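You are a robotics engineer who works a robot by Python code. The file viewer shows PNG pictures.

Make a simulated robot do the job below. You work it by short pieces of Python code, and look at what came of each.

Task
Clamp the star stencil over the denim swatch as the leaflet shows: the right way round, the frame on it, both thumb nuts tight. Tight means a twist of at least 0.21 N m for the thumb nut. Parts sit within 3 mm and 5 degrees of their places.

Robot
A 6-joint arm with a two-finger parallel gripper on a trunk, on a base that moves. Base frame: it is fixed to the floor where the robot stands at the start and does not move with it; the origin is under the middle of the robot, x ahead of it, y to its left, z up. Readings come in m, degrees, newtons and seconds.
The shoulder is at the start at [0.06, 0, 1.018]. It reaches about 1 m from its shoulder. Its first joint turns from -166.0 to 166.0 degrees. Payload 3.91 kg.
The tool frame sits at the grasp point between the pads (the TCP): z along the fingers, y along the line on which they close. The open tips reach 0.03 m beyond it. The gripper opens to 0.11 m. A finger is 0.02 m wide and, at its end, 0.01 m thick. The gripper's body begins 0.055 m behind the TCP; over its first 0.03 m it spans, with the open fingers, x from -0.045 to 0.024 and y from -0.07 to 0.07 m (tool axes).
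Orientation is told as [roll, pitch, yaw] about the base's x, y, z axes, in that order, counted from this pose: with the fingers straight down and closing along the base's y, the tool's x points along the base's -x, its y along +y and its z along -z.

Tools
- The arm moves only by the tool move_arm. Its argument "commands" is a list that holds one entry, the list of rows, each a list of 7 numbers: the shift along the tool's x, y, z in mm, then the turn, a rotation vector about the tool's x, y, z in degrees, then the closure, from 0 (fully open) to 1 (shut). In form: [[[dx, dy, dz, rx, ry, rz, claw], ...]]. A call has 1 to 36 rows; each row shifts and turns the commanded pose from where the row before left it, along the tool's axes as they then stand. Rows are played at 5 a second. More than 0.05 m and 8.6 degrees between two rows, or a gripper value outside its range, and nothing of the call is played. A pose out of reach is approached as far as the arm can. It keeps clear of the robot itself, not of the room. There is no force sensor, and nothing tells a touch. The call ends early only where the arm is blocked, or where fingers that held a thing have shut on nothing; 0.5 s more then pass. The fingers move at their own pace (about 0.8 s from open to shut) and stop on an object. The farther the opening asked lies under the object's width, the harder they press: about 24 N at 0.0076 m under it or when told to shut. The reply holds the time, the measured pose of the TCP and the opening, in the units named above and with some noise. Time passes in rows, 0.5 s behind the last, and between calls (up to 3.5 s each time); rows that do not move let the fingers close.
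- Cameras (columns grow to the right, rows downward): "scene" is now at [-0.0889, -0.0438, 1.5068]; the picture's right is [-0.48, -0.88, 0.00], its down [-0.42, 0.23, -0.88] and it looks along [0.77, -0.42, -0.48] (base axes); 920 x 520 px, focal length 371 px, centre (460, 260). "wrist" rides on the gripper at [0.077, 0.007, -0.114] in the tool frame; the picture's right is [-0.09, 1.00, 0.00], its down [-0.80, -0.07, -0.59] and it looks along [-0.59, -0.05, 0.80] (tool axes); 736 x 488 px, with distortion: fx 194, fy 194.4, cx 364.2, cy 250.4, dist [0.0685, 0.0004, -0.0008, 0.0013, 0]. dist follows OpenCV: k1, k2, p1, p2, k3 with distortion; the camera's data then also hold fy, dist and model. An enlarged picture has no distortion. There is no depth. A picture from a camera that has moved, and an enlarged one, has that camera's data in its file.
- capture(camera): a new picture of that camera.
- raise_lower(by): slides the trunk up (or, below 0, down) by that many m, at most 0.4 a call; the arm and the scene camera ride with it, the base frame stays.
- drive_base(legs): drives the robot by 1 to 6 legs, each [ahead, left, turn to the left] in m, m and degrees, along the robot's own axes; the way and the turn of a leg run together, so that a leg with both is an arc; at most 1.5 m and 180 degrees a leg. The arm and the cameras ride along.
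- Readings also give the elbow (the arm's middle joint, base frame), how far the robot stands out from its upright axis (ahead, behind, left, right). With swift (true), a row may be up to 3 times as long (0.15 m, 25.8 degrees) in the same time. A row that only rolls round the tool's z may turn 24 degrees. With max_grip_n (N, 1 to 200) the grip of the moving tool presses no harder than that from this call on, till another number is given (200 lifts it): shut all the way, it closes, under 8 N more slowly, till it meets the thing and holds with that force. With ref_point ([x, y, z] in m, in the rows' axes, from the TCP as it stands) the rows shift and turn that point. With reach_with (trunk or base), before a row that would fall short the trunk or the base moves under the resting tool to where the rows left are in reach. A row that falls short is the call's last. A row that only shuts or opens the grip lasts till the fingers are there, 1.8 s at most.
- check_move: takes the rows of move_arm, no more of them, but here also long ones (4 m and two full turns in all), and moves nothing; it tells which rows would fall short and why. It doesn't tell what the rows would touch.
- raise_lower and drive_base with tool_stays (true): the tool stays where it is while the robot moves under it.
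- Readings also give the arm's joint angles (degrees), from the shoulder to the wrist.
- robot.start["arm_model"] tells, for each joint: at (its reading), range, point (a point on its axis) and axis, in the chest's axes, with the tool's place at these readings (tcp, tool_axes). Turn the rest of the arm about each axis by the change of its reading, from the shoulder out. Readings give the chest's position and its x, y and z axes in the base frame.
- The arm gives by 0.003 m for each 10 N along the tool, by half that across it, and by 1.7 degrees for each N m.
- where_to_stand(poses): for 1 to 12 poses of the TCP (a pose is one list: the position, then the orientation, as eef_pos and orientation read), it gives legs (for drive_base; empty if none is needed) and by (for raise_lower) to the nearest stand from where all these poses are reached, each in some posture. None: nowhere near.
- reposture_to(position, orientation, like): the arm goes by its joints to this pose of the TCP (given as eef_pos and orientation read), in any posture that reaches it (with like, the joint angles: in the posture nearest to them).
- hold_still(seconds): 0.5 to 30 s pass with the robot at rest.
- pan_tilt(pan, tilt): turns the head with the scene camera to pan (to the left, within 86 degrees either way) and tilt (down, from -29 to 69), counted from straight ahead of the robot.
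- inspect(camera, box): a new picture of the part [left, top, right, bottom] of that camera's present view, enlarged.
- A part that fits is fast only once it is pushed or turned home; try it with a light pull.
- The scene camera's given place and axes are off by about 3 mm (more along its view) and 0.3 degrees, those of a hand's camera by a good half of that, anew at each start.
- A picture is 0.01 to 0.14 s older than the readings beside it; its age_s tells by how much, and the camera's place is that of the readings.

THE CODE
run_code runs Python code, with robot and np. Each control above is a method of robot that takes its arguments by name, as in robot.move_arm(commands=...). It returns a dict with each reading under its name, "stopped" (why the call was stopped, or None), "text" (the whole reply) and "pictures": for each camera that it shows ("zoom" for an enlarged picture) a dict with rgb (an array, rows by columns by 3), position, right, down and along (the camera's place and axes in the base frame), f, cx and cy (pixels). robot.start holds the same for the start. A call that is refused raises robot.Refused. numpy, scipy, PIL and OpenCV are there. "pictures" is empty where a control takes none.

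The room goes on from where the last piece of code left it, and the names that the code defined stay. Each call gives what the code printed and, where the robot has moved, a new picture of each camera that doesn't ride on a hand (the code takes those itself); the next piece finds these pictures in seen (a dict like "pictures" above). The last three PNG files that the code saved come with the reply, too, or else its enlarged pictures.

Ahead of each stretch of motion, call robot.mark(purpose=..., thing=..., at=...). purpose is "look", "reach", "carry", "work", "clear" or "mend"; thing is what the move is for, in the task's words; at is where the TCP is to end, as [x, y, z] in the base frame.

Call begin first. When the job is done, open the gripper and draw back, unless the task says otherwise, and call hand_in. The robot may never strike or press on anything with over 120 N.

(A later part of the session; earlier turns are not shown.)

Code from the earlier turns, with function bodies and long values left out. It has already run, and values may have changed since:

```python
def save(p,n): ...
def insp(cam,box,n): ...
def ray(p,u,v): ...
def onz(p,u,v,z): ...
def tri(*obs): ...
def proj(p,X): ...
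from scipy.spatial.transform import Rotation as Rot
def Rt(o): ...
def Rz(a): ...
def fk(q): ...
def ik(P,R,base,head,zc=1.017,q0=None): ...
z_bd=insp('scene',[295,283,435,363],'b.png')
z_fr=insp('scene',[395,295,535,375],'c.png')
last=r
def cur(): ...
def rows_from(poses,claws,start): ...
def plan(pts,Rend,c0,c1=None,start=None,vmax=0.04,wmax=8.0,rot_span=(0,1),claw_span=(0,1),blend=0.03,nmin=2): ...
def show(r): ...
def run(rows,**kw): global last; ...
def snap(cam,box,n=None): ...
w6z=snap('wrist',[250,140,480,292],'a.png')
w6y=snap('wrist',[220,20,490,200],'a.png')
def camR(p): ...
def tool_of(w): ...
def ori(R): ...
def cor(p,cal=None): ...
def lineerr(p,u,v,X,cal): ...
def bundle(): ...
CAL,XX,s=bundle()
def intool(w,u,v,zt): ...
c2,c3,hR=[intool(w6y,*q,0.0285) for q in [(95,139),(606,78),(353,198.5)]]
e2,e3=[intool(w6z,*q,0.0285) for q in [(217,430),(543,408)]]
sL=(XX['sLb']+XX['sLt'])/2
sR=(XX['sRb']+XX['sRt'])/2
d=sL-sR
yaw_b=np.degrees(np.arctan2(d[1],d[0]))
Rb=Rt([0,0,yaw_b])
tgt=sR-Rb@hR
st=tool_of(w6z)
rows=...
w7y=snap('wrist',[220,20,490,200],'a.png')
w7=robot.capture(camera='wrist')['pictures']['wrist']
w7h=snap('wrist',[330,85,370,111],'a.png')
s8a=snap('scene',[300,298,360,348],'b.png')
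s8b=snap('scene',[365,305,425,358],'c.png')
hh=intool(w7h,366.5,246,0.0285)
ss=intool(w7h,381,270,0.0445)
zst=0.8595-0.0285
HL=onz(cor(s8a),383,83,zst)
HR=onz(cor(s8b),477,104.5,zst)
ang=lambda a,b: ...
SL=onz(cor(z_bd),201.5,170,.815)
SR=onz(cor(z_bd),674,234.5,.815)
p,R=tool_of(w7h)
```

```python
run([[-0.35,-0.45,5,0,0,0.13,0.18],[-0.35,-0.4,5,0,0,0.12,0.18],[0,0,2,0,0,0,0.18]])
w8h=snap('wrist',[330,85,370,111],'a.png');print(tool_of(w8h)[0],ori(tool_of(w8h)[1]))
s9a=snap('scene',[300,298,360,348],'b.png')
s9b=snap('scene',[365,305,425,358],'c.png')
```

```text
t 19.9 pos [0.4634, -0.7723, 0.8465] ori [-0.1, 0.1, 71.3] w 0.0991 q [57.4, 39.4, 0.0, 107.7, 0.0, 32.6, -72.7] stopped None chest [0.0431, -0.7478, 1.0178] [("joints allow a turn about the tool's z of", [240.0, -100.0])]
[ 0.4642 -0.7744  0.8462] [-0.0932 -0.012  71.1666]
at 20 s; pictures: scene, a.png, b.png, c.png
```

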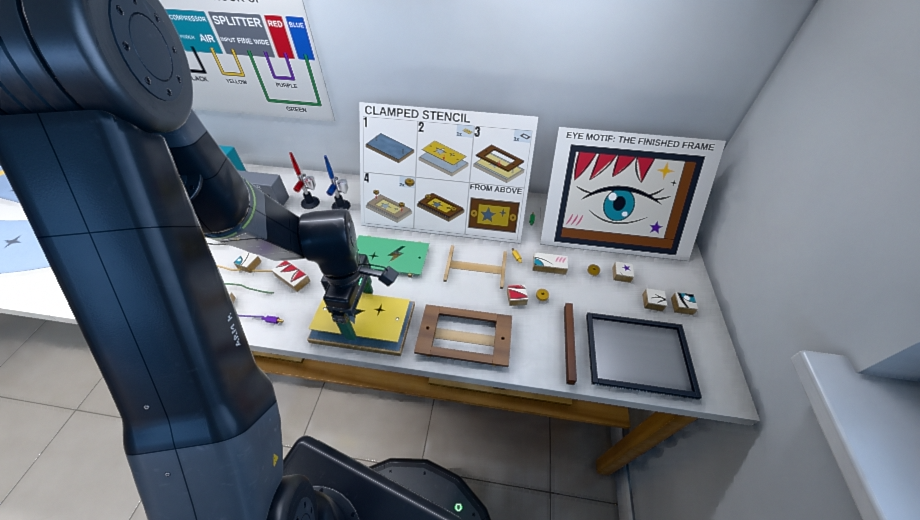

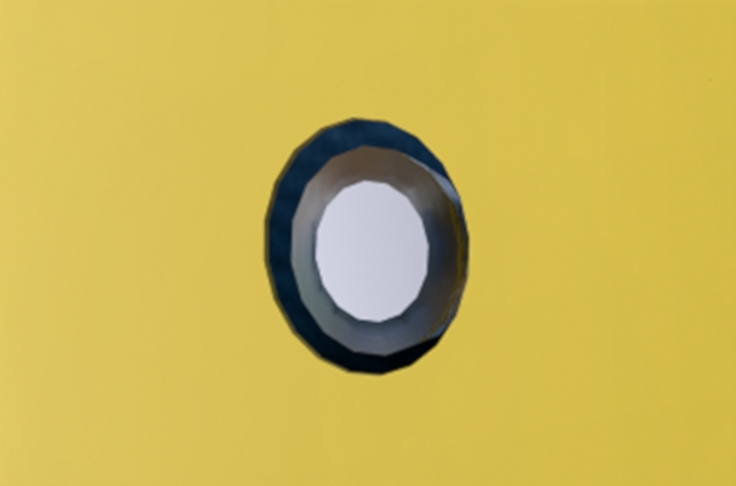

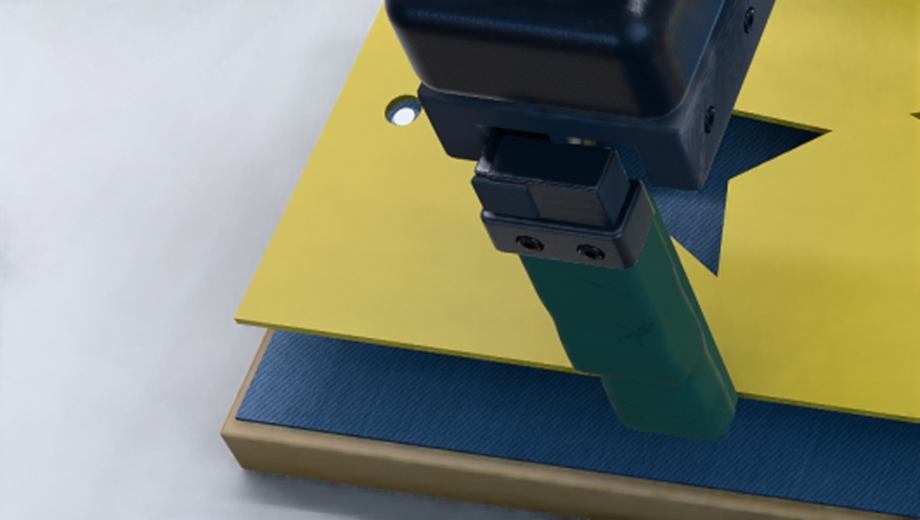

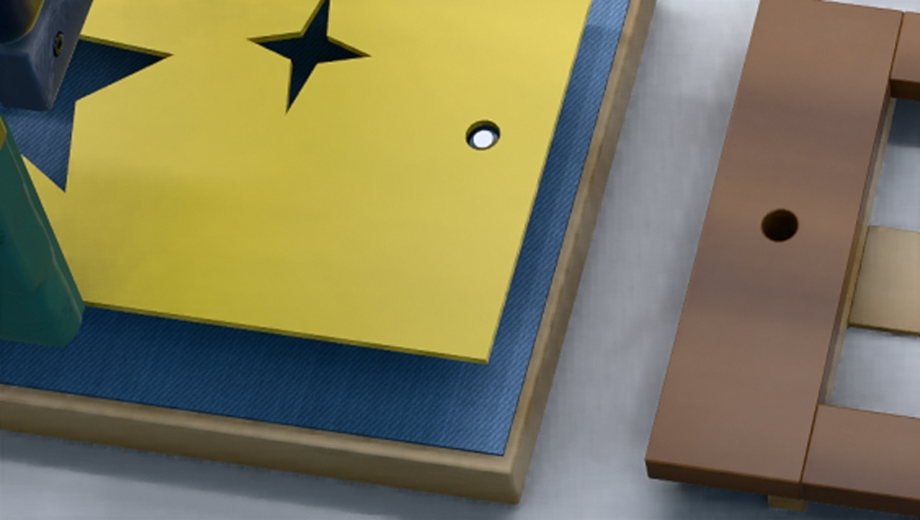

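```python
run([[-0.1,0,2,0,0,0,0.18],[0,0,3,0,0,0,0.18],[0,0,4.5,0,0,0,0.18],[0,0,4.5,0,0,0,0.18],[0,0,4,0,0,0,0.18],[0,0,2.3,0,0,0,0.18]])
w9y=snap('wrist',[220,20,490,200],'a.png');print(tool_of(w9y)[0],ori(tool_of(w9y)[1]))
s10=snap('scene',[295,283,435,363],'c.png')
```

```text
t 21.4 pos [0.4645, -0.774, 0.8266] ori [0.0, 0.1, 71.3] w 0.0991 q [57.5, 42.4, 0.0, 107.8, -0.1, 29.6, -72.8] stopped None chest [0.0432, -0.7478, 1.0178] [("joints allow a turn about the tool's z of", [240.0, -100.0])]
[ 0.4653 -0.7753  0.8271] [-0.0219  0.031  71.3299]
at 21 s; pictures: scene, a.png, c.png
```

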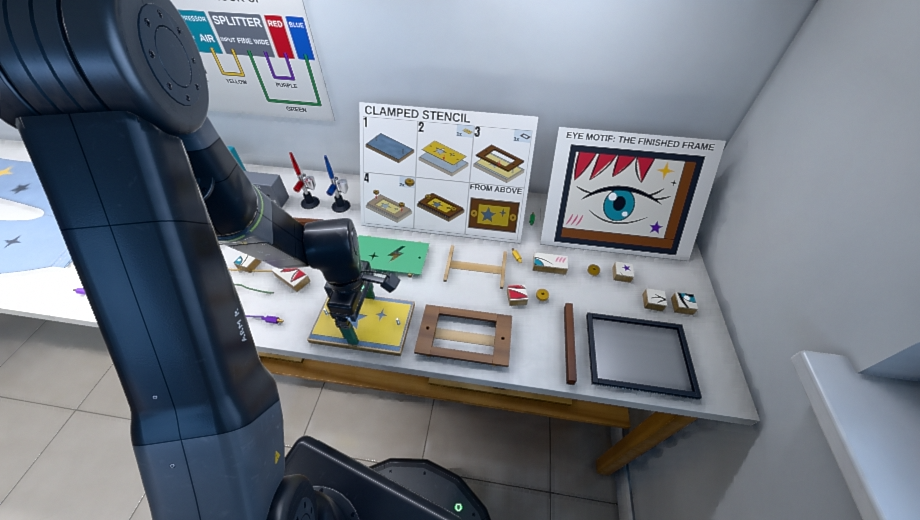

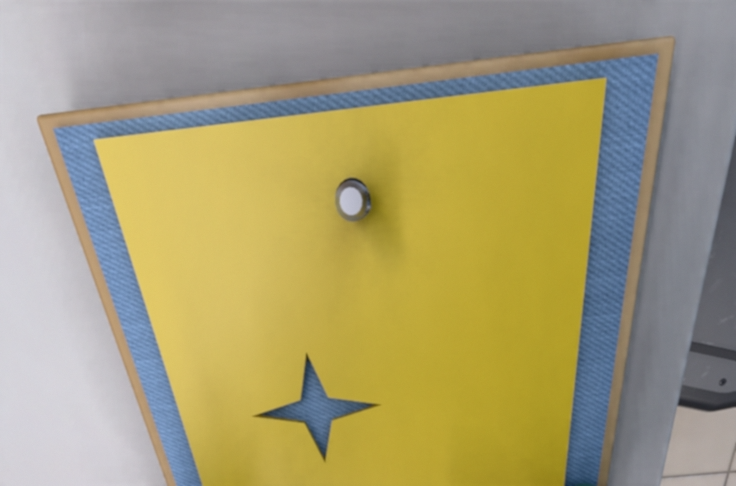

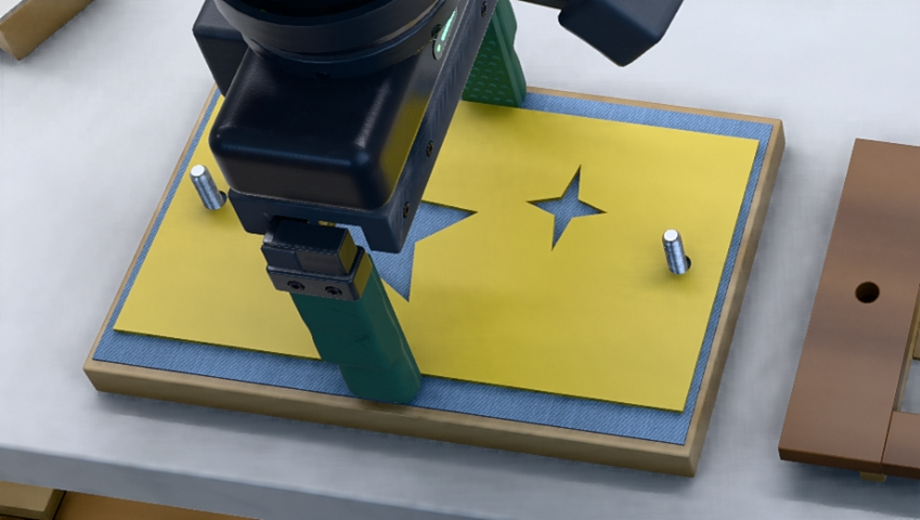

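```python
q=cor(s10)
D=[onz(q,*u,.794) for u in [(94,358),(685,443),(774,125)]];cD=(D[0]+D[2])/2;print(cD,np.linalg.norm(D[0]-D[1]),np.linalg.norm(D[2]-D[1]))
for z in (.796,.797,.798,.799):
    S_=[onz(q,*u,z) for u in [(113,328),(683,408),(759,140)]];print(z,Rb.T@((S_[0]+S_[2])/2-cD))
dd=[intool(w9y,*u,0.0305) for u in [(53,128),(658,54)]];print(dd,np.linalg.norm(dd[0]-dd[1]))
zf=snap('scene',[395,295,535,375],'a.png');q=cor(zf)
s11=snap('scene',[365,305,425,358],'b.png')
q=cor(z_fr);zF=0.796
FL,FR=onz(q,220,213,zF),onz(q,709,280,zF);Fc=(FL+FR)/2;yaw_f=ang(FL,FR);Rf=Rt([0,0,yaw_f]);print(Fc,yaw_f)
for u in [(209,60),(770,133),(747,458),(132,369),(294,116),(668,166),(247,332),(647,388)]: print(Rf.T@(onz(q,*u,zF)-Fc))
A=onz(q,747,458,zF)
for dz in (.006,.007,.008): print(dz,proj(q,A-[0,0,dz]))
```

```text
[ 0.4643 -0.7741  0.794 ] 0.19020701521241273 0.11746741433373031
0.796 [-0.0002 -0.001  -0.002 ]
0.797 [ 0.0002 -0.0005 -0.003 ]
0.798 [ 0.0006  0.0001 -0.004 ]
0.799 [ 0.0009  0.0006 -0.005 ]
[array([ 0.0941, -0.0577,  0.0305]), array([0.0944, 0.0587, 0.0305])] 0.11634372330445547
[ 0.3947 -0.9804  0.796 ] 71.41686942188818
[-0.0937 -0.0564  0.    ]
[ 0.094  -0.0566  0.    ]
[0.0938 0.0572 0.    ]
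[-0.0937  0.057   0.    ]
[-0.0615 -0.0392  0.    ]
[ 0.062  -0.0391  0.    ]
[-0.0615  0.0395 -0.    ]
[0.0623 0.0393 0.    ]
0.006 [744.8489 466.535 ]
0.007 [744.493 467.947]
0.008 [744.1379 469.356 ]
at 21 s; pictures: a.png, b.png
```

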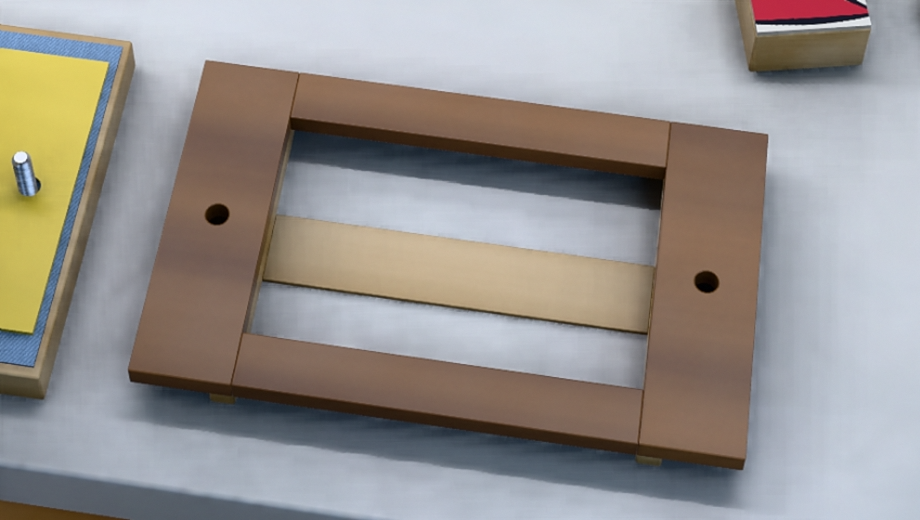

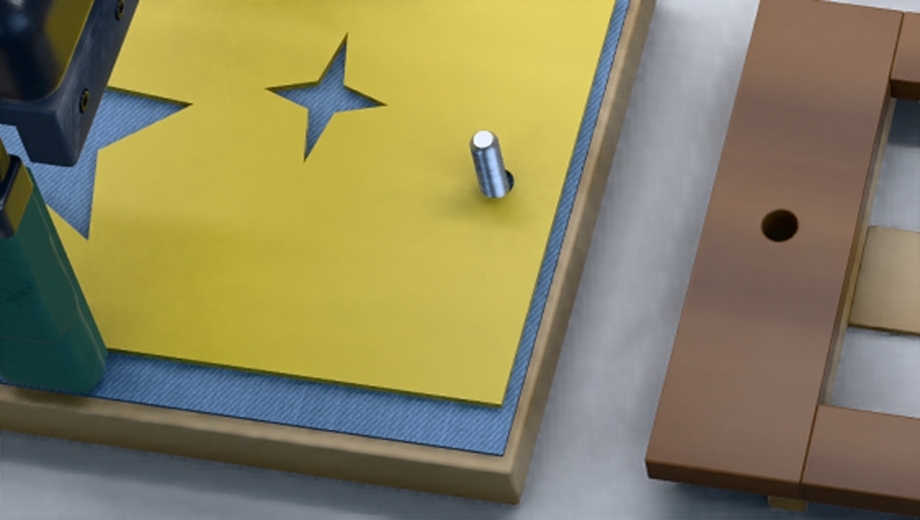

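```python
run([[-0.4,0.2,1.3,0,0,0,0.18],[0,0,0,0,0,0,0.18]])
robot.mark(purpose='clear',thing='star stencil',at=[0.4645,-0.774,0.8255])
run([[0,0,0,0,0,0,0.0]])
wk=snap('wrist',[220,20,490,200]);st=tool_of(wk);print(st[0]);z_denim_tcp=st[0][2]
assert last['gripper_width']>0.107
Gf=Fc+Rf@[0,-0.0478,0]+[0.0003,-0.0002,0];Gf[2]=0.8215;print(Gf)
robot.mark(purpose='reach',thing='frame',at=[float(x) for x in Gf])
rows=plan([[st[0][0],st[0][1],0.872],[Gf[0],Gf[1],0.872],Gf],Rf,0,0.6,start=st,claw_span=(0.2,0.65),blend=0.025,vmax=0.03);print(len(rows))
run(rows)
w10=snap('wrist',[250,20,560,280],'a.png');print(tool_of(w10)[0],ori(tool_of(w10)[1]))
s12=snap('scene',[395,285,535,375],'b.png')
s13=snap('scene',[295,283,435,363],'c.png')
```

```text
t 21.9 pos [0.4644, -0.7739, 0.8266] ori [-0.1, 0.1, 71.3] w 0.0991 q [57.4, 42.4, 0.0, 107.9, -0.1, 29.5, -72.7] stopped None chest [0.0432, -0.7478, 1.0178] [("joints allow a turn about the tool's z of", [240.0, -100.0])]
t 22.7 pos [0.4646, -0.7731, 0.8271] ori [0.0, 0.1, 71.3] w 0.11 q [57.3, 42.5, 0.0, 107.8, -0.1, 29.6, -72.6] stopped None chest [0.0432, -0.7478, 1.0178] [("joints allow a turn about the tool's z of", [240.0, -100.0])]
[ 0.4649 -0.7741  0.825 ]
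[ 0.4404 -0.9959  0.8215]
13
t 25.8 pos [0.4399, -0.9952, 0.8208] ori [0.0, 0.2, 71.3] w 0.0452 q [87.1, 47.9, 0.0, 94.9, -0.4, 37.1, -102.2] stopped None chest [0.0434, -0.7483, 1.0186] [("joints allow a turn about the tool's z of", [270.0, -70.0])]
[ 0.4412 -0.9966  0.8213] [ 0.033   0.1362 71.2801]
at 26 s; pictures: scene, a.png, b.png, c.png
```

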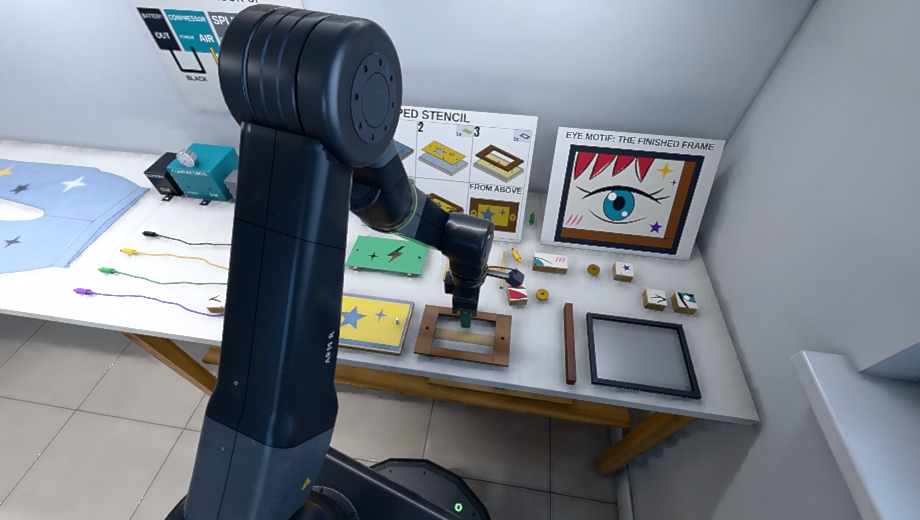

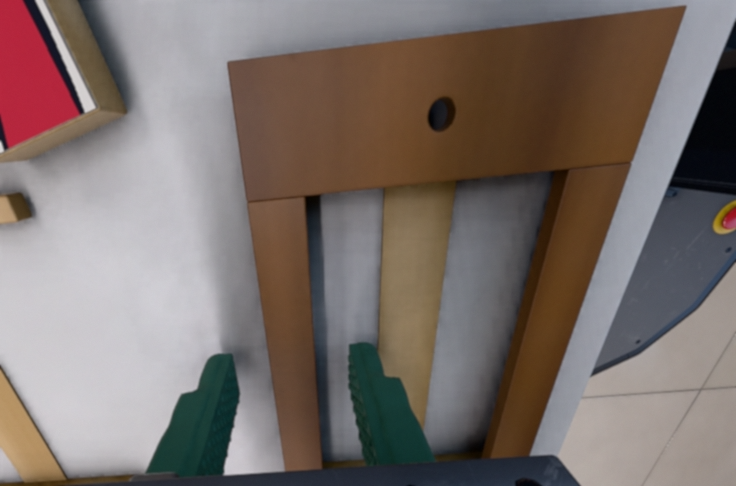

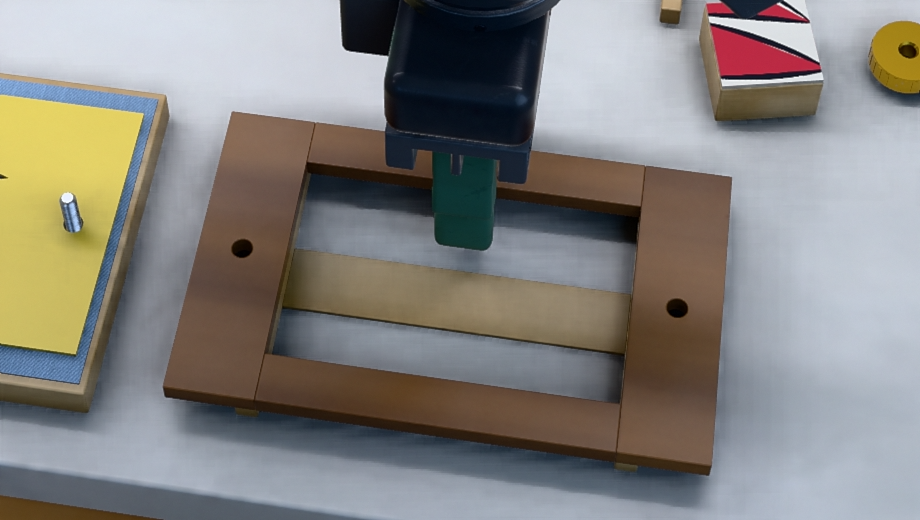

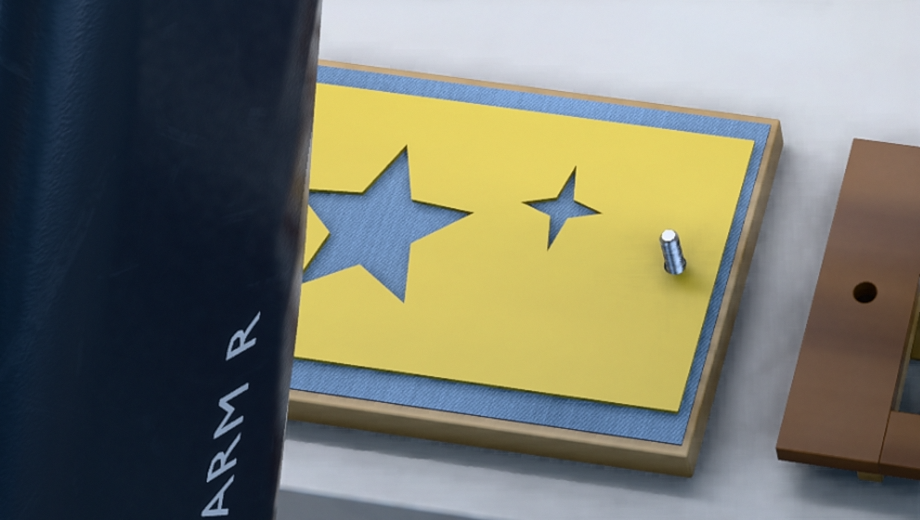

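```python
for zt in (.023,.025,.027):
    Q=np.array([intool(w10,*u,zt) for u in [(228,62),(686,6),(442,114),(285,470),(322,468),(305,197),(568,169)]]);print(zt,Q[:,:2].tolist().__repr__()[:0],Q[:,:2].round(4).tolist(),np.linalg.norm(Q[0]-Q[1]))
print([intool(w10,*u,.0305) for u in [(232,354),(239,393),(350,346),(348,385)]])
print(tri((cor(w10),442,114),(cor(s12),677,308)))
```

```text
0.023  [[0.093, -0.008], [0.0933, 0.1031], [0.0778, 0.0477], [-0.0488, -0.0079], [-0.049, 0.0095], [0.0616, 0.0094], [0.0621, 0.0857]] 0.11106050919250443
0.025  [[0.0932, -0.0082], [0.0936, 0.1045], [0.0778, 0.0483], [-0.0507, -0.0081], [-0.0509, 0.0096], [0.0613, 0.0095], [0.0618, 0.0869]] 0.11270023097061012
0.027  [[0.0935, -0.0084], [0.0938, 0.1059], [0.0778, 0.0489], [-0.0526, -0.0083], [-0.0528, 0.0096], [0.0611, 0.0095], [0.0616, 0.088]] 0.11433995274871579
[array([ 0.0088, -0.0235,  0.0305]), array([-0.0095, -0.0238,  0.0305]), array([0.0083, 0.0236, 0.0305]), array([-0.0095,  0.0227,  0.0305])]
(array([ 0.3701, -1.0547,  0.795 ]), [np.float64(3.3564261398563825e-05), np.float64(3.356426139783694e-05)])
at 26 s; pictures: none, as the robot has not moved
```

```python
run([[0,0.8,2.2,0,0,0,0.72],[0,0,0,0,0,0,0.82],[0,0,0,0,0,0,1.0]])
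w11=snap('wrist',[250,20,560,280],'a.png');st=tool_of(w11);print(st[0])
assert 0.012<last['gripper_width']<0.02
robot.mark(purpose='carry',thing='frame',at=[0.510,-0.789,0.828])
run([[0,0,-4,0,0,0,1],[0,0,-9,0,0,0,1],[0,0,-12,0,0,0,1]])
w12=snap('wrist',[250,20,560,280],'b.png');print(tool_of(w12)[0],ori(tool_of(w12)[1]))
s14=snap('scene',[395,285,535,375],'c.png')
```

```text
t 26.8 pos [0.44, -0.9951, 0.8192] ori [0.1, 0.1, 71.3] w 0.0172 q [87.1, 48.0, 0.0, 95.0, -0.3, 37.0, -102.3] stopped None chest [0.0434, -0.7483, 1.0186] [("joints allow a turn about the tool's z of", [270.0, -70.0])]
[ 0.4394 -0.9963  0.8208]
t 28.0 pos [0.4394, -0.9952, 0.8463] ori [0.1, 0.1, 71.3] w 0.0171 q [87.2, 44.9, 0.0, 94.7, -0.2, 40.3, -102.5] stopped None chest [0.0434, -0.7483, 1.0186] [("joints allow a turn about the tool's z of", [270.0, -70.0])]
[ 0.4396 -0.9958  0.8449] [ 0.1992  0.0797 71.2245]
at 28 s; pictures: scene, a.png, b.png, c.png
```

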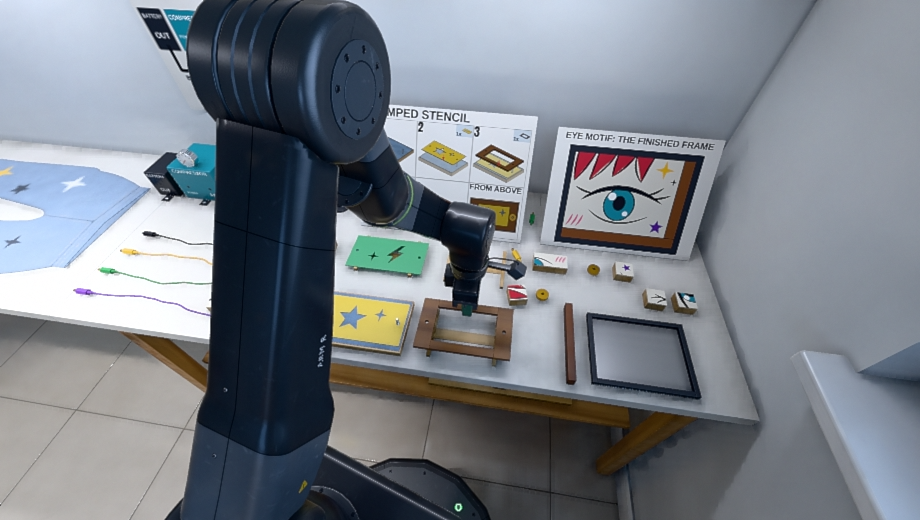

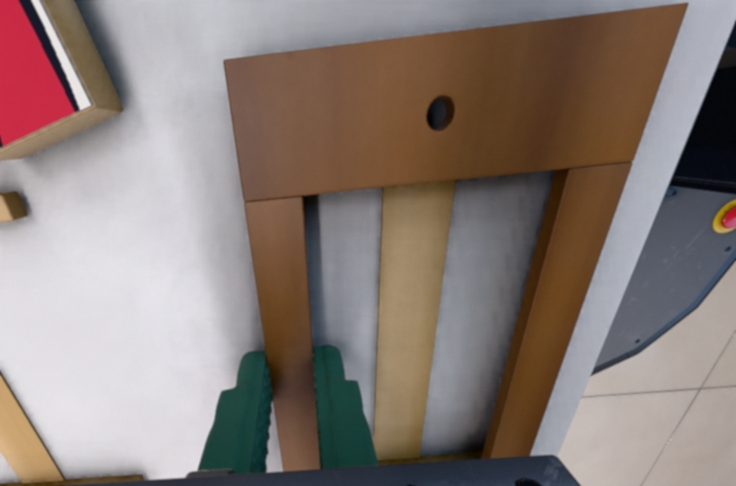

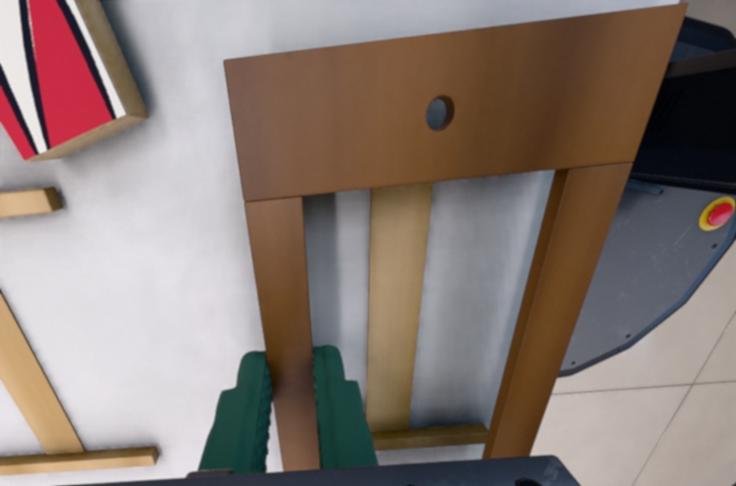

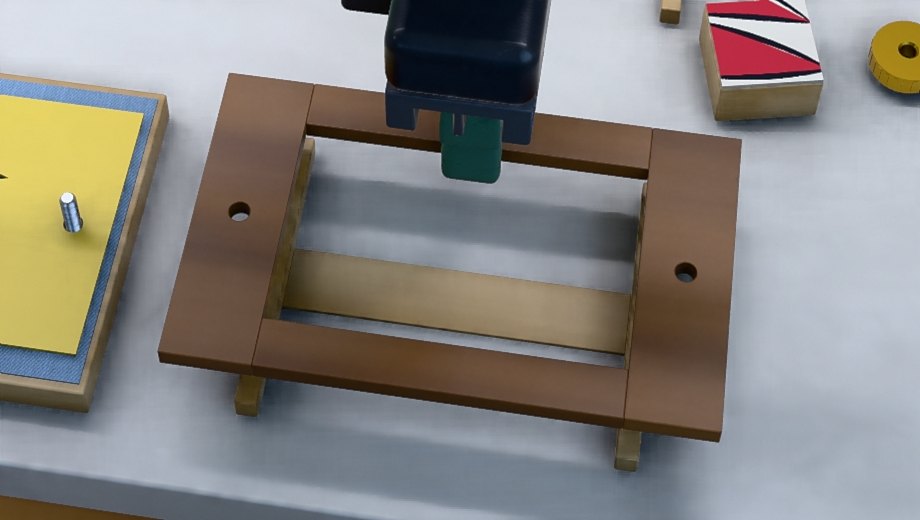

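```python
hF=intool(w12,440.5,113,0.0248);print(hF)
sRw=np.array([0.4393,-0.8480,0.8158]);sLw=np.array([0.4891,-0.7001,0.8158])
Rb=Rt([0,0,71.35]);tg=sRw-Rb@hF;tg[2]=0.8525;print(tg)
def est(w):
    a=tool_of(w);b=cur();return (a[0]+b[0]+[0.0003,-0.001,0])/2,Rot.from_matrix([a[1],b[1]]).mean().as_matrix()
st=est(w12)
rows=plan([[st[0][0],st[0][1],0.868],[tg[0],tg[1],0.868],tg],Rb,1,start=st,blend=0.02,vmax=0.03);print(len(rows))
run(rows)
w13=snap('wrist',[250,20,560,280],'a.png');print(tool_of(w13)[0],ori(tool_of(w13)[1]))
w13h=snap('wrist',[410,70,470,110],'b.png')
s15=snap('scene',[290,275,430,355],'c.png')
```

```text
[0.0781 0.0478 0.0248]
[ 0.5096 -0.7893  0.8525]
11
t 30.7 pos [0.5084, -0.7888, 0.8521] ori [-0.3, 0.1, 71.2] w 0.0171 q [59.2, 41.9, 0.0, 99.9, -0.4, 37.8, -74.3] stopped None chest [0.0452, -0.7481, 1.0186] [("joints allow a turn about the tool's z of", [240.0, -90.0])]
[ 0.5078 -0.7898  0.8518] [-0.3247  0.191  71.2583]
at 31 s; pictures: scene, a.png, b.png, c.png
```

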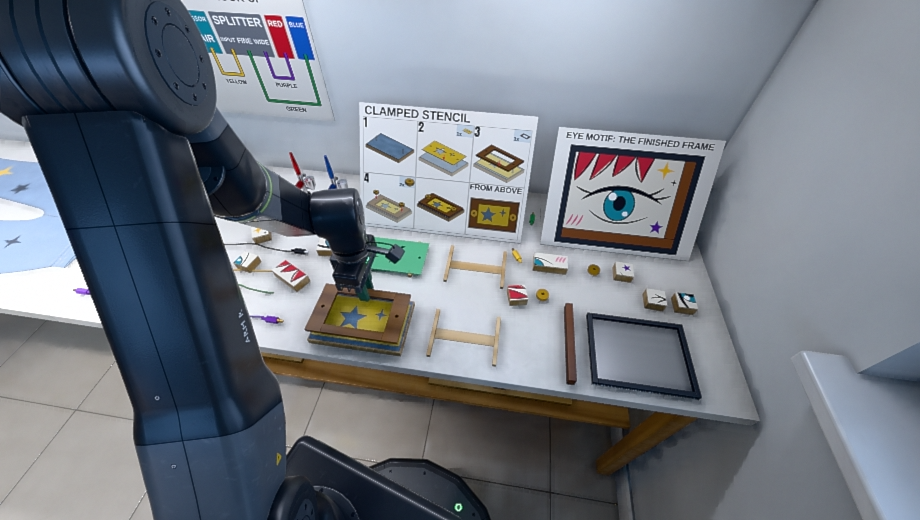

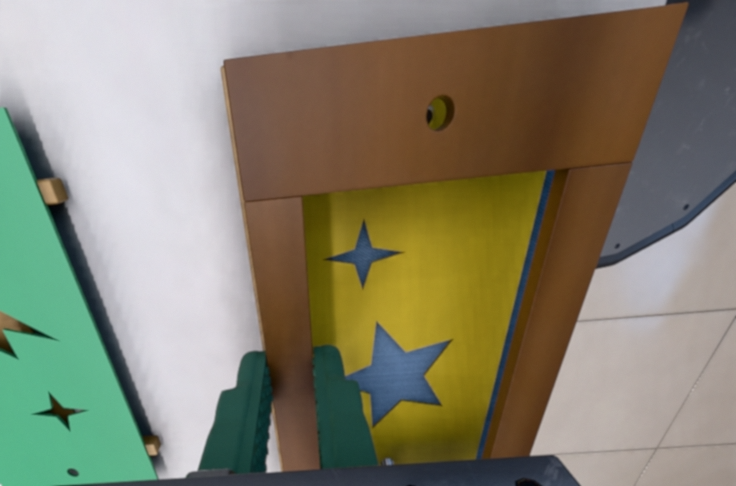

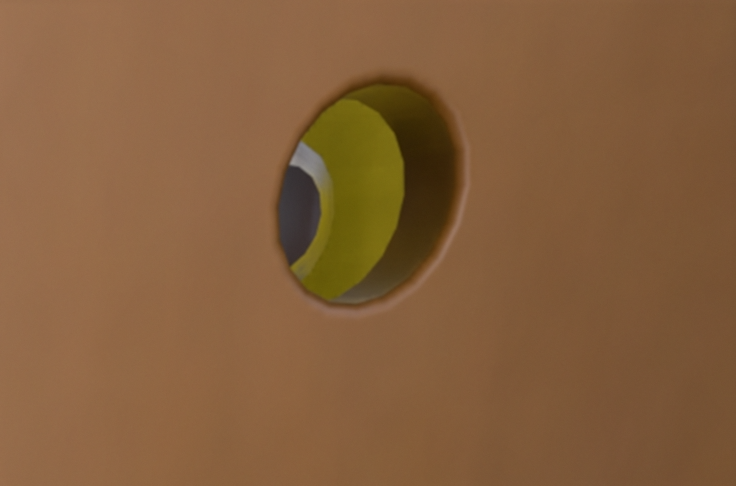

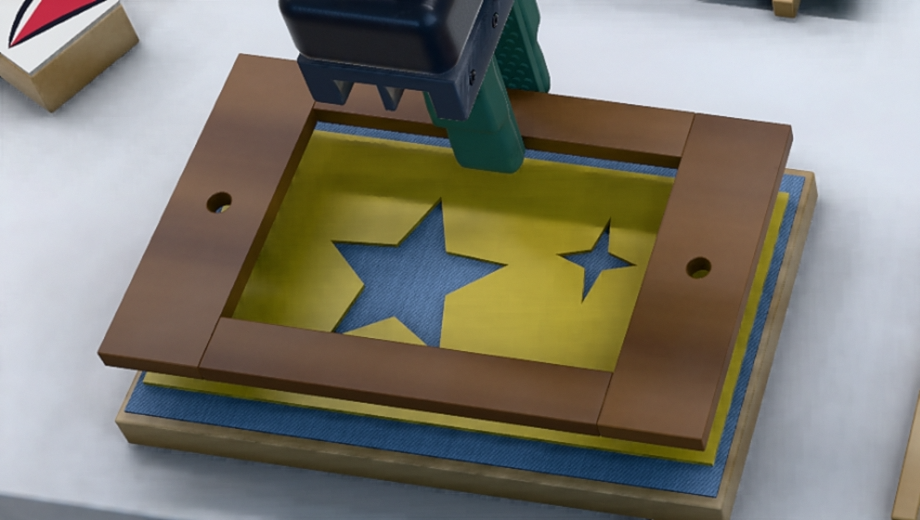

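```python
hh=intool(w13h,369,192,0.0248);ss=intool(w13h,275,222,0.8520-0.8158);print(hh,ss,ss-hh)
q=cor(s15);zz=0.852-0.0248
HL,HR=onz(q,219,202.5,zz),onz(q,698.5,267.5,zz);print(HL,HR,ang(HL,HR),np.linalg.norm(HL-HR))
D=[onz(q,*u,.7945) for u in [(125,411),(717,497),(806,176)]];print((D[0]+D[2])/2,ang(D[0],D[1]),(HL+HR)/2,Rb.T@((D[0]+D[2])/2-(HL+HR)/2))
print('frame edge',ang(onz(q,97,352,zz),onz(q,707,436,zz)),ang(onz(q,240,54,zz),onz(q,792,125,zz)))
print(tri((q,698.5,267.5),(cor(w13h),369,192)))
```

```text
[0.0781 0.0477 0.0248] [0.0775 0.0468 0.0362] [-0.0006 -0.0009  0.0114]
[ 0.4895 -0.6994  0.8272] [ 0.4394 -0.8478  0.8272] 71.35197494689318 0.1565735550939481
[ 0.4642 -0.7739  0.7945] 71.30796119563729 [ 0.4644 -0.7736  0.8272] [0.0004 0.0001 0.0327]
frame edge 71.61879219490454 71.40663272231996
(array([ 0.4382, -0.8483,  0.8291]), [np.float64(0.00038334698307305884), np.float64(0.0003833469830728847)])
at 31 s; pictures: none, as the robot has not moved
```

```python
run([[-0.3,-0.6,2.5,0,0,0.05,1],[0,0,2.5,0,0,0,1],[0,0,2,0,0,0,1],[0,0,2,0,0,0,1]])
w14h=snap('wrist',[410,70,470,110],'b.png');print(tool_of(w14h)[0],ori(tool_of(w14h)[1]))
s16=snap('scene',[290,275,430,355],'c.png')
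```

```text
t 31.7 pos [0.5089, -0.7891, 0.8429] ori [-0.2, 0.1, 71.3] w 0.0171 q [59.1, 43.1, 0.0, 99.9, -0.4, 36.6, -74.2] stopped None chest [0.0453, -0.7481, 1.0186] [("joints allow a turn about the tool's z of", [240.0, -90.0])]
[ 0.5101 -0.7883  0.843 ] [-0.3333  0.1491 71.3163]
at 32 s; pictures: scene, b.png, c.png
```

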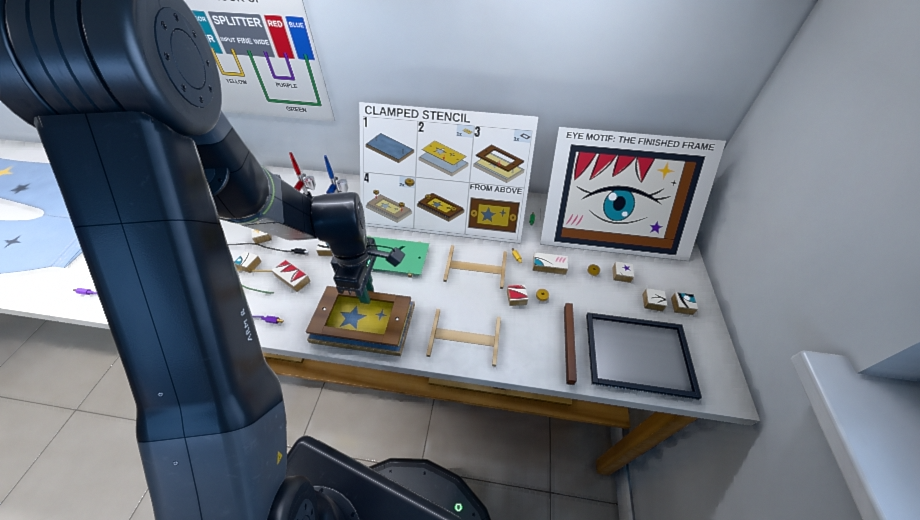

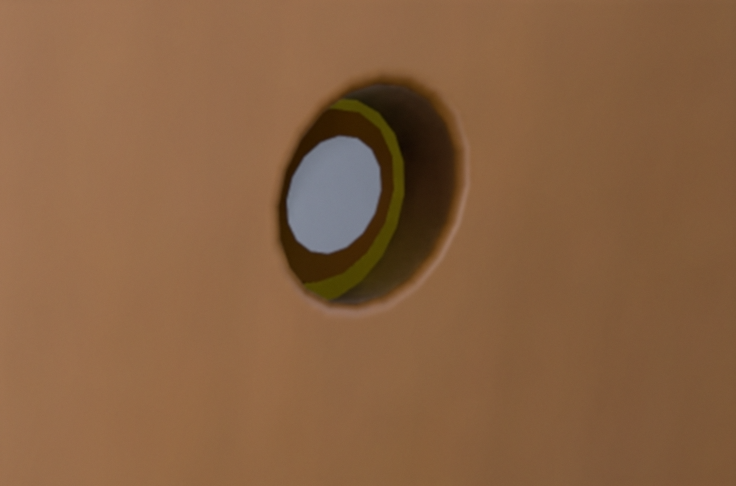

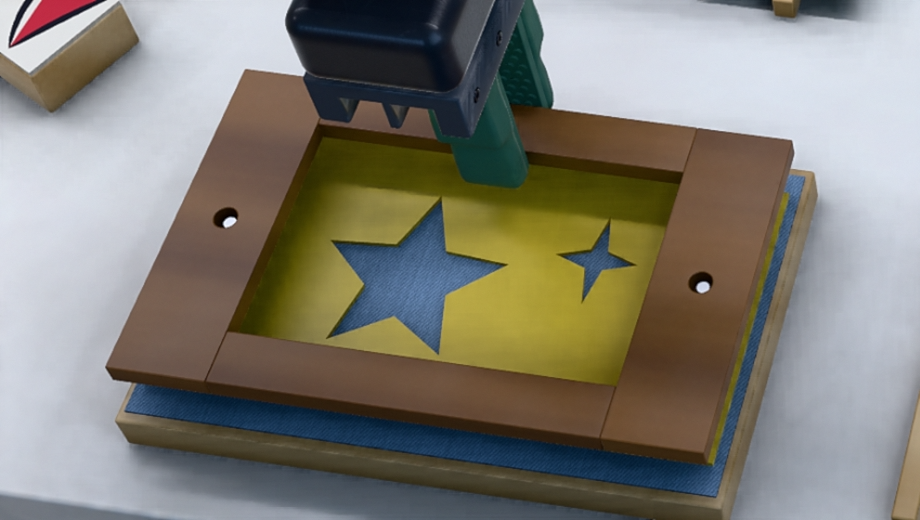

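```python
run([[0,0,3.5,0,0,0,1],[0,0,4.5,0,0,0,1],[0,0,4,0,0,0,1],[0,0,2.5,0,0,0,1]])
w15=snap('wrist',[250,20,560,280]);print(tool_of(w15)[0],ori(tool_of(w15)[1]))
s17=snap('scene',[290,280,430,360],'a.png')
n1z=snap('scene',[505,277,565,311],'b.png')
n2z=snap('scene',[565,253,625,287],'c.png')
```

```text
t 32.8 pos [0.5082, -0.7885, 0.8287] ori [-0.2, 0.1, 71.3] w 0.0171 q [59.2, 45.1, 0.0, 99.9, -0.4, 34.7, -74.3] stopped None chest [0.0453, -0.7481, 1.0187] [("joints allow a turn about the tool's z of", [240.0, -90.0])]
[ 0.5092 -0.7895  0.8289] [-0.23    0.0748 71.3165]
at 33 s; pictures: scene, a.png, b.png, c.png
```

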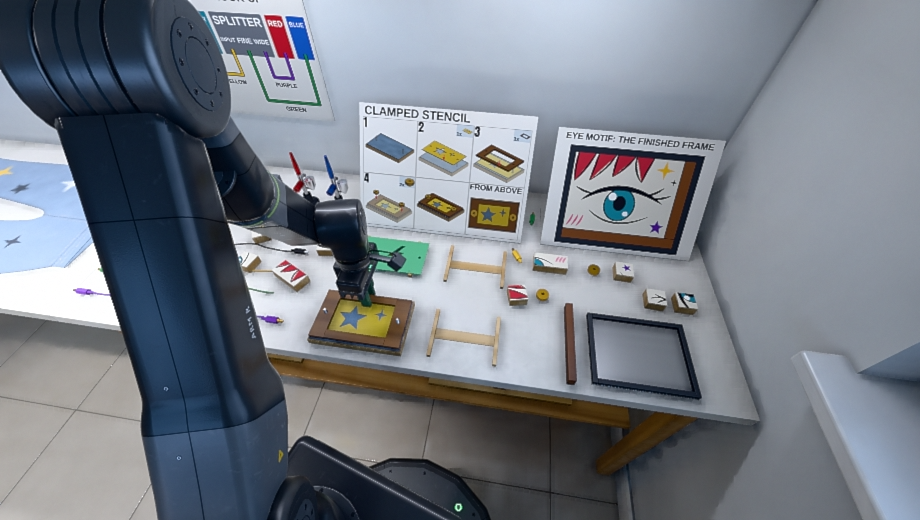

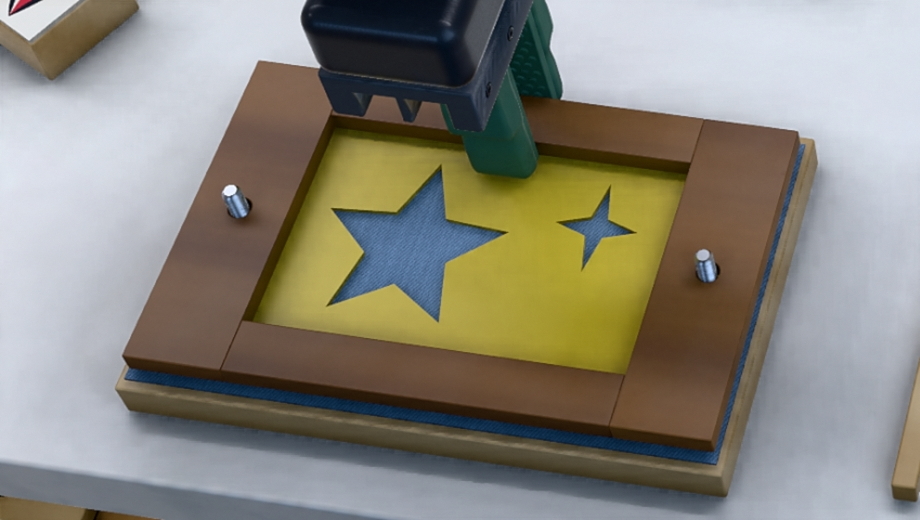

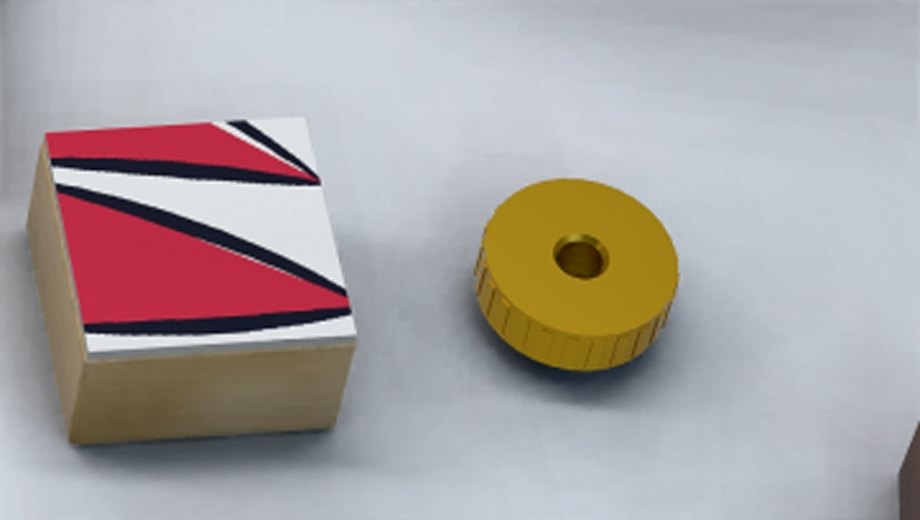

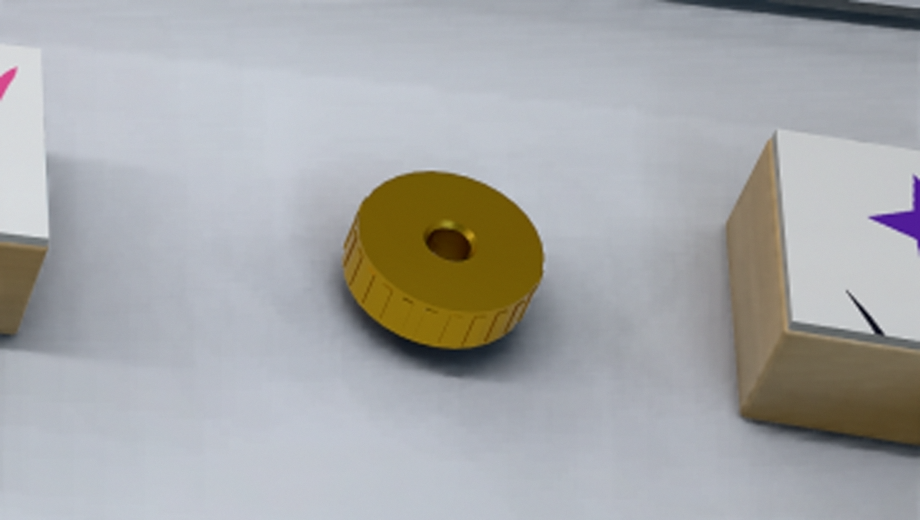

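```python
q=cor(n1z);zN=0.792
N1=onz(q,581,256,zN);print(N1,np.linalg.norm(onz(q,482,250,zN)-onz(q,679,264,zN)),np.linalg.norm(onz(q,553,255,zN)-onz(q,609,258,zN)))
A=onz(q,585,336,zN);print([(dz,proj(q,A-[0,0,dz])) for dz in (.008,.009,.01,.012)])
print('block',[Rb.T@(onz(q,*u,.80)-N1) for u in [(356,336),(303,117)]])
q=cor(n2z);N2=onz(q,451,241,zN);print(N2,'block',[Rb.T@(onz(q,*u,.80)-N2) for u in [(790,321),(777,129),(48,238)]])
q=cor(s17);zz=.8042
Fq=[onz(q,*u,zz) for u in [(259,61),(799,131),(717,440),(122,356)]];D=[onz(q,*u,.7945) for u in [(125,378),(717,464),(806,143)]]
print(Rb.T@(np.mean(Fq,0)-(D[0]+D[2])/2),onz(q,230,191,.8158),onz(q,702.5,255.5,.8158))
```

```text
[ 0.4641 -1.1713  0.792 ] 0.028648404915194575 0.008156572895388833
[(0.008, array([575.3229, 366.8259])), (0.009, array([574.1233, 370.6471])), (0.01, array([572.926 , 374.4612])), (0.012, array([570.5378, 382.0685]))]
block [array([-0.0331,  0.0248, -0.008 ]), array([-0.0422, -0.013 , -0.008 ])]
[ 0.5122 -1.3143  0.792 ] block [array([ 0.0468,  0.0149, -0.008 ]), array([ 0.0493, -0.0238, -0.008 ]), array([-0.0638,  0.0158, -0.008 ])]
[ 0.0004 -0.0004 -0.0097] [ 0.4888 -0.6998  0.8158] [ 0.4389 -0.8475  0.8158]
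at 33 s; pictures: none, as the robot has not moved
```

```python
robot.mark(purpose='clear',thing='frame',at=[0.509,-0.789,0.829])
run([[0,0,0,0,0,0,0.5]])
st=est(w15)
g=N1+[0.0002,-0.0003,0];g[2]=0.820
robot.mark(purpose='reach',thing='thumb nut',at=[float(g[0]),float(g[1]),0.814])
rows=plan([[st[0][0],st[0][1],0.875],[g[0],g[1],0.875],g],Rb,0.5,start=st,blend=0.025,vmax=0.04);print(len(rows))
run(rows)
w16=snap('wrist',[300,165,430,251],'a.png');print(tool_of(w16)[0],ori(tool_of(w16)[1]))
s18=snap('scene',[495,255,595,315],'b.png')
```

```text
t 33.5 pos [0.5083, -0.7885, 0.8277] ori [-0.1, 0.1, 71.3] w 0.055 q [59.1, 45.1, 0.0, 99.9, -0.3, 34.8, -74.3] stopped None chest [0.0452, -0.7481, 1.0187] [("joints allow a turn about the tool's z of", [240.0, -90.0])]
15
t 37.4 pos [0.4654, -1.1714, 0.8204] ori [-0.1, 0.0, 71.3] w 0.055 q [100.4, 59.5, 0.0, 66.7, 0.0, 53.5, -115.9] stopped None chest [0.0445, -0.7495, 1.0182] [("joints allow a turn about the tool's z of", [280.0, -50.0])]
[ 0.4668 -1.172   0.8213] [-0.1909  0.0293 71.338 ]
at 37 s; pictures: scene, a.png, b.png
```

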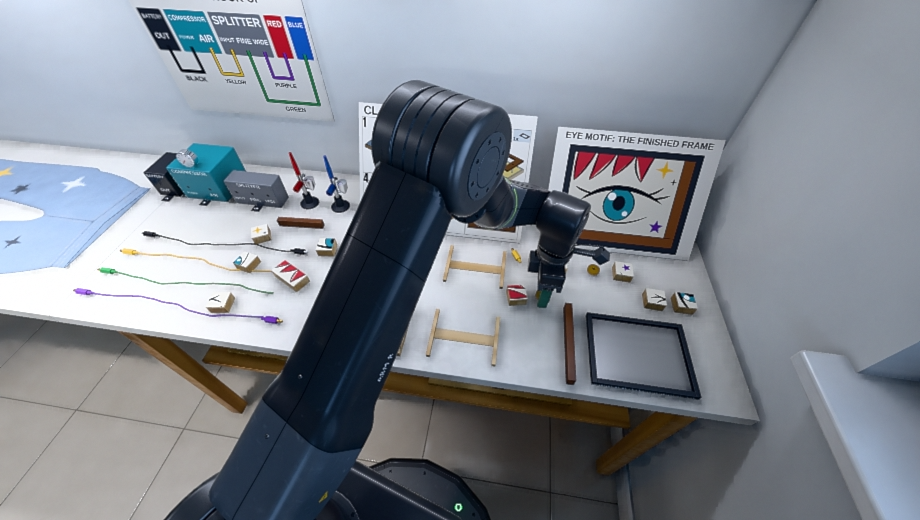

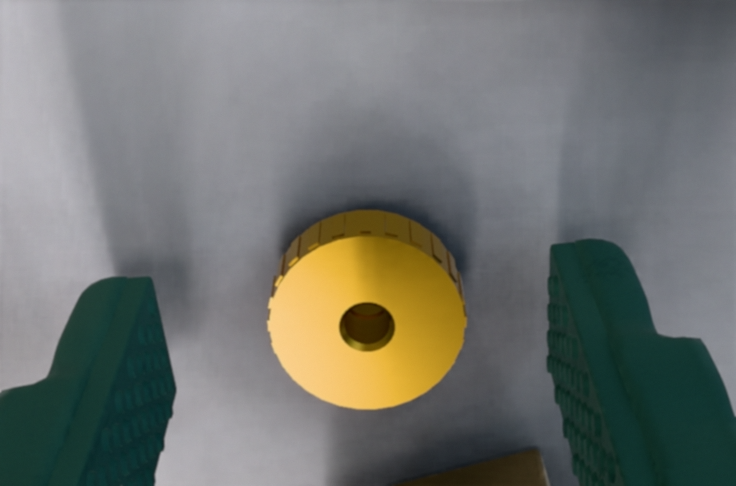

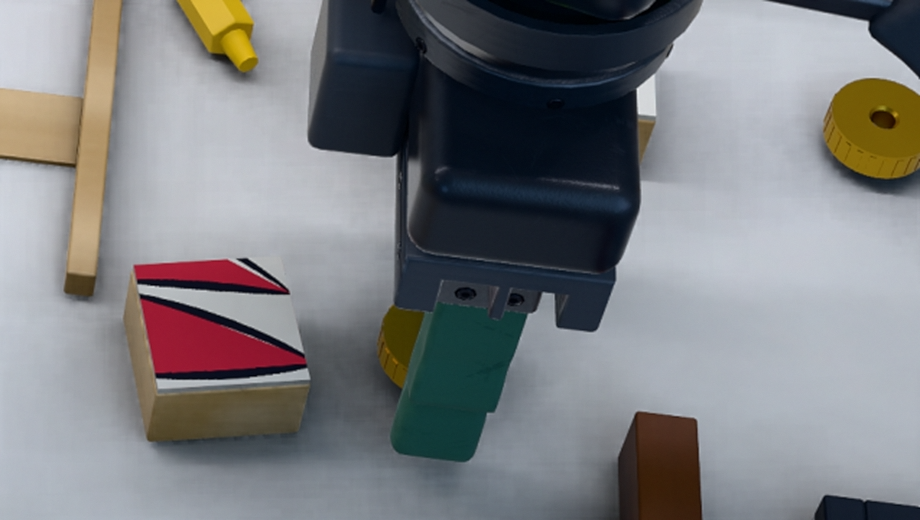

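```python
print([intool(w16,*u,.0305) for u in [(151,278),(176,392),(551,246),(548,355)]])
for zt in (.027,.028,.029,.030):
    print(zt,intool(w16,367,326,zt),np.linalg.norm(intool(w16,269,332,zt)-intool(w16,465,316,zt)),(intool(w16,360,236,zt)+intool(w16,373,409,zt))/2)
print(tri((cor(w16),367,326),(cor(n1z),581,256)))
```

```text
[array([ 0.0088, -0.0284,  0.0305]), array([-0.0103, -0.0284,  0.0305]), array([0.0089, 0.0281, 0.0305]), array([-0.0086,  0.0279,  0.0305])]
0.027 [0.0005 0.0017 0.027 ] 0.028003819647052182 [0.0003 0.0016 0.027 ]
0.028 [-0.0001  0.0016  0.028 ] 0.028204617670147085 [-0.0003  0.0016  0.028 ]
0.029 [-0.0006  0.0016  0.029 ] 0.028405415693242005 [-0.0008  0.0015  0.029 ]
0.03 [-0.0012  0.0015  0.03  ] 0.02860621371633692 [-0.0014  0.0015  0.03  ]
(array([ 0.465 , -1.1712,  0.7918]), [np.float64(0.0007139551433165039), np.float64(0.0007139551433164512)])
at 37 s; pictures: none, as the robot has not moved
```

```python
run([[0.1,1.0,3.5,0,0,0,0.56],[0.1,0.8,2.7,0,0,0,0.66],[0,0,0,0,0,0,1.0]])
w17=snap('wrist',[300,165,430,251],'a.png');print(tool_of(w17)[0],ori(tool_of(w17)[1]))
```

```text
t 38.6 pos [0.463, -1.1699, 0.8134] ori [-0.2, -0.2, 71.3] w 0.0271 q [100.5, 60.0, 0.0, 66.8, 0.2, 52.9, -116.1] stopped None chest [0.0445, -0.7495, 1.0183] [("joints allow a turn about the tool's z of", [280.0, -50.0])]
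[ 0.4634 -1.1718  0.8136] [-0.1594 -0.0904 71.2634]
at 39 s; pictures: scene, a.png
```

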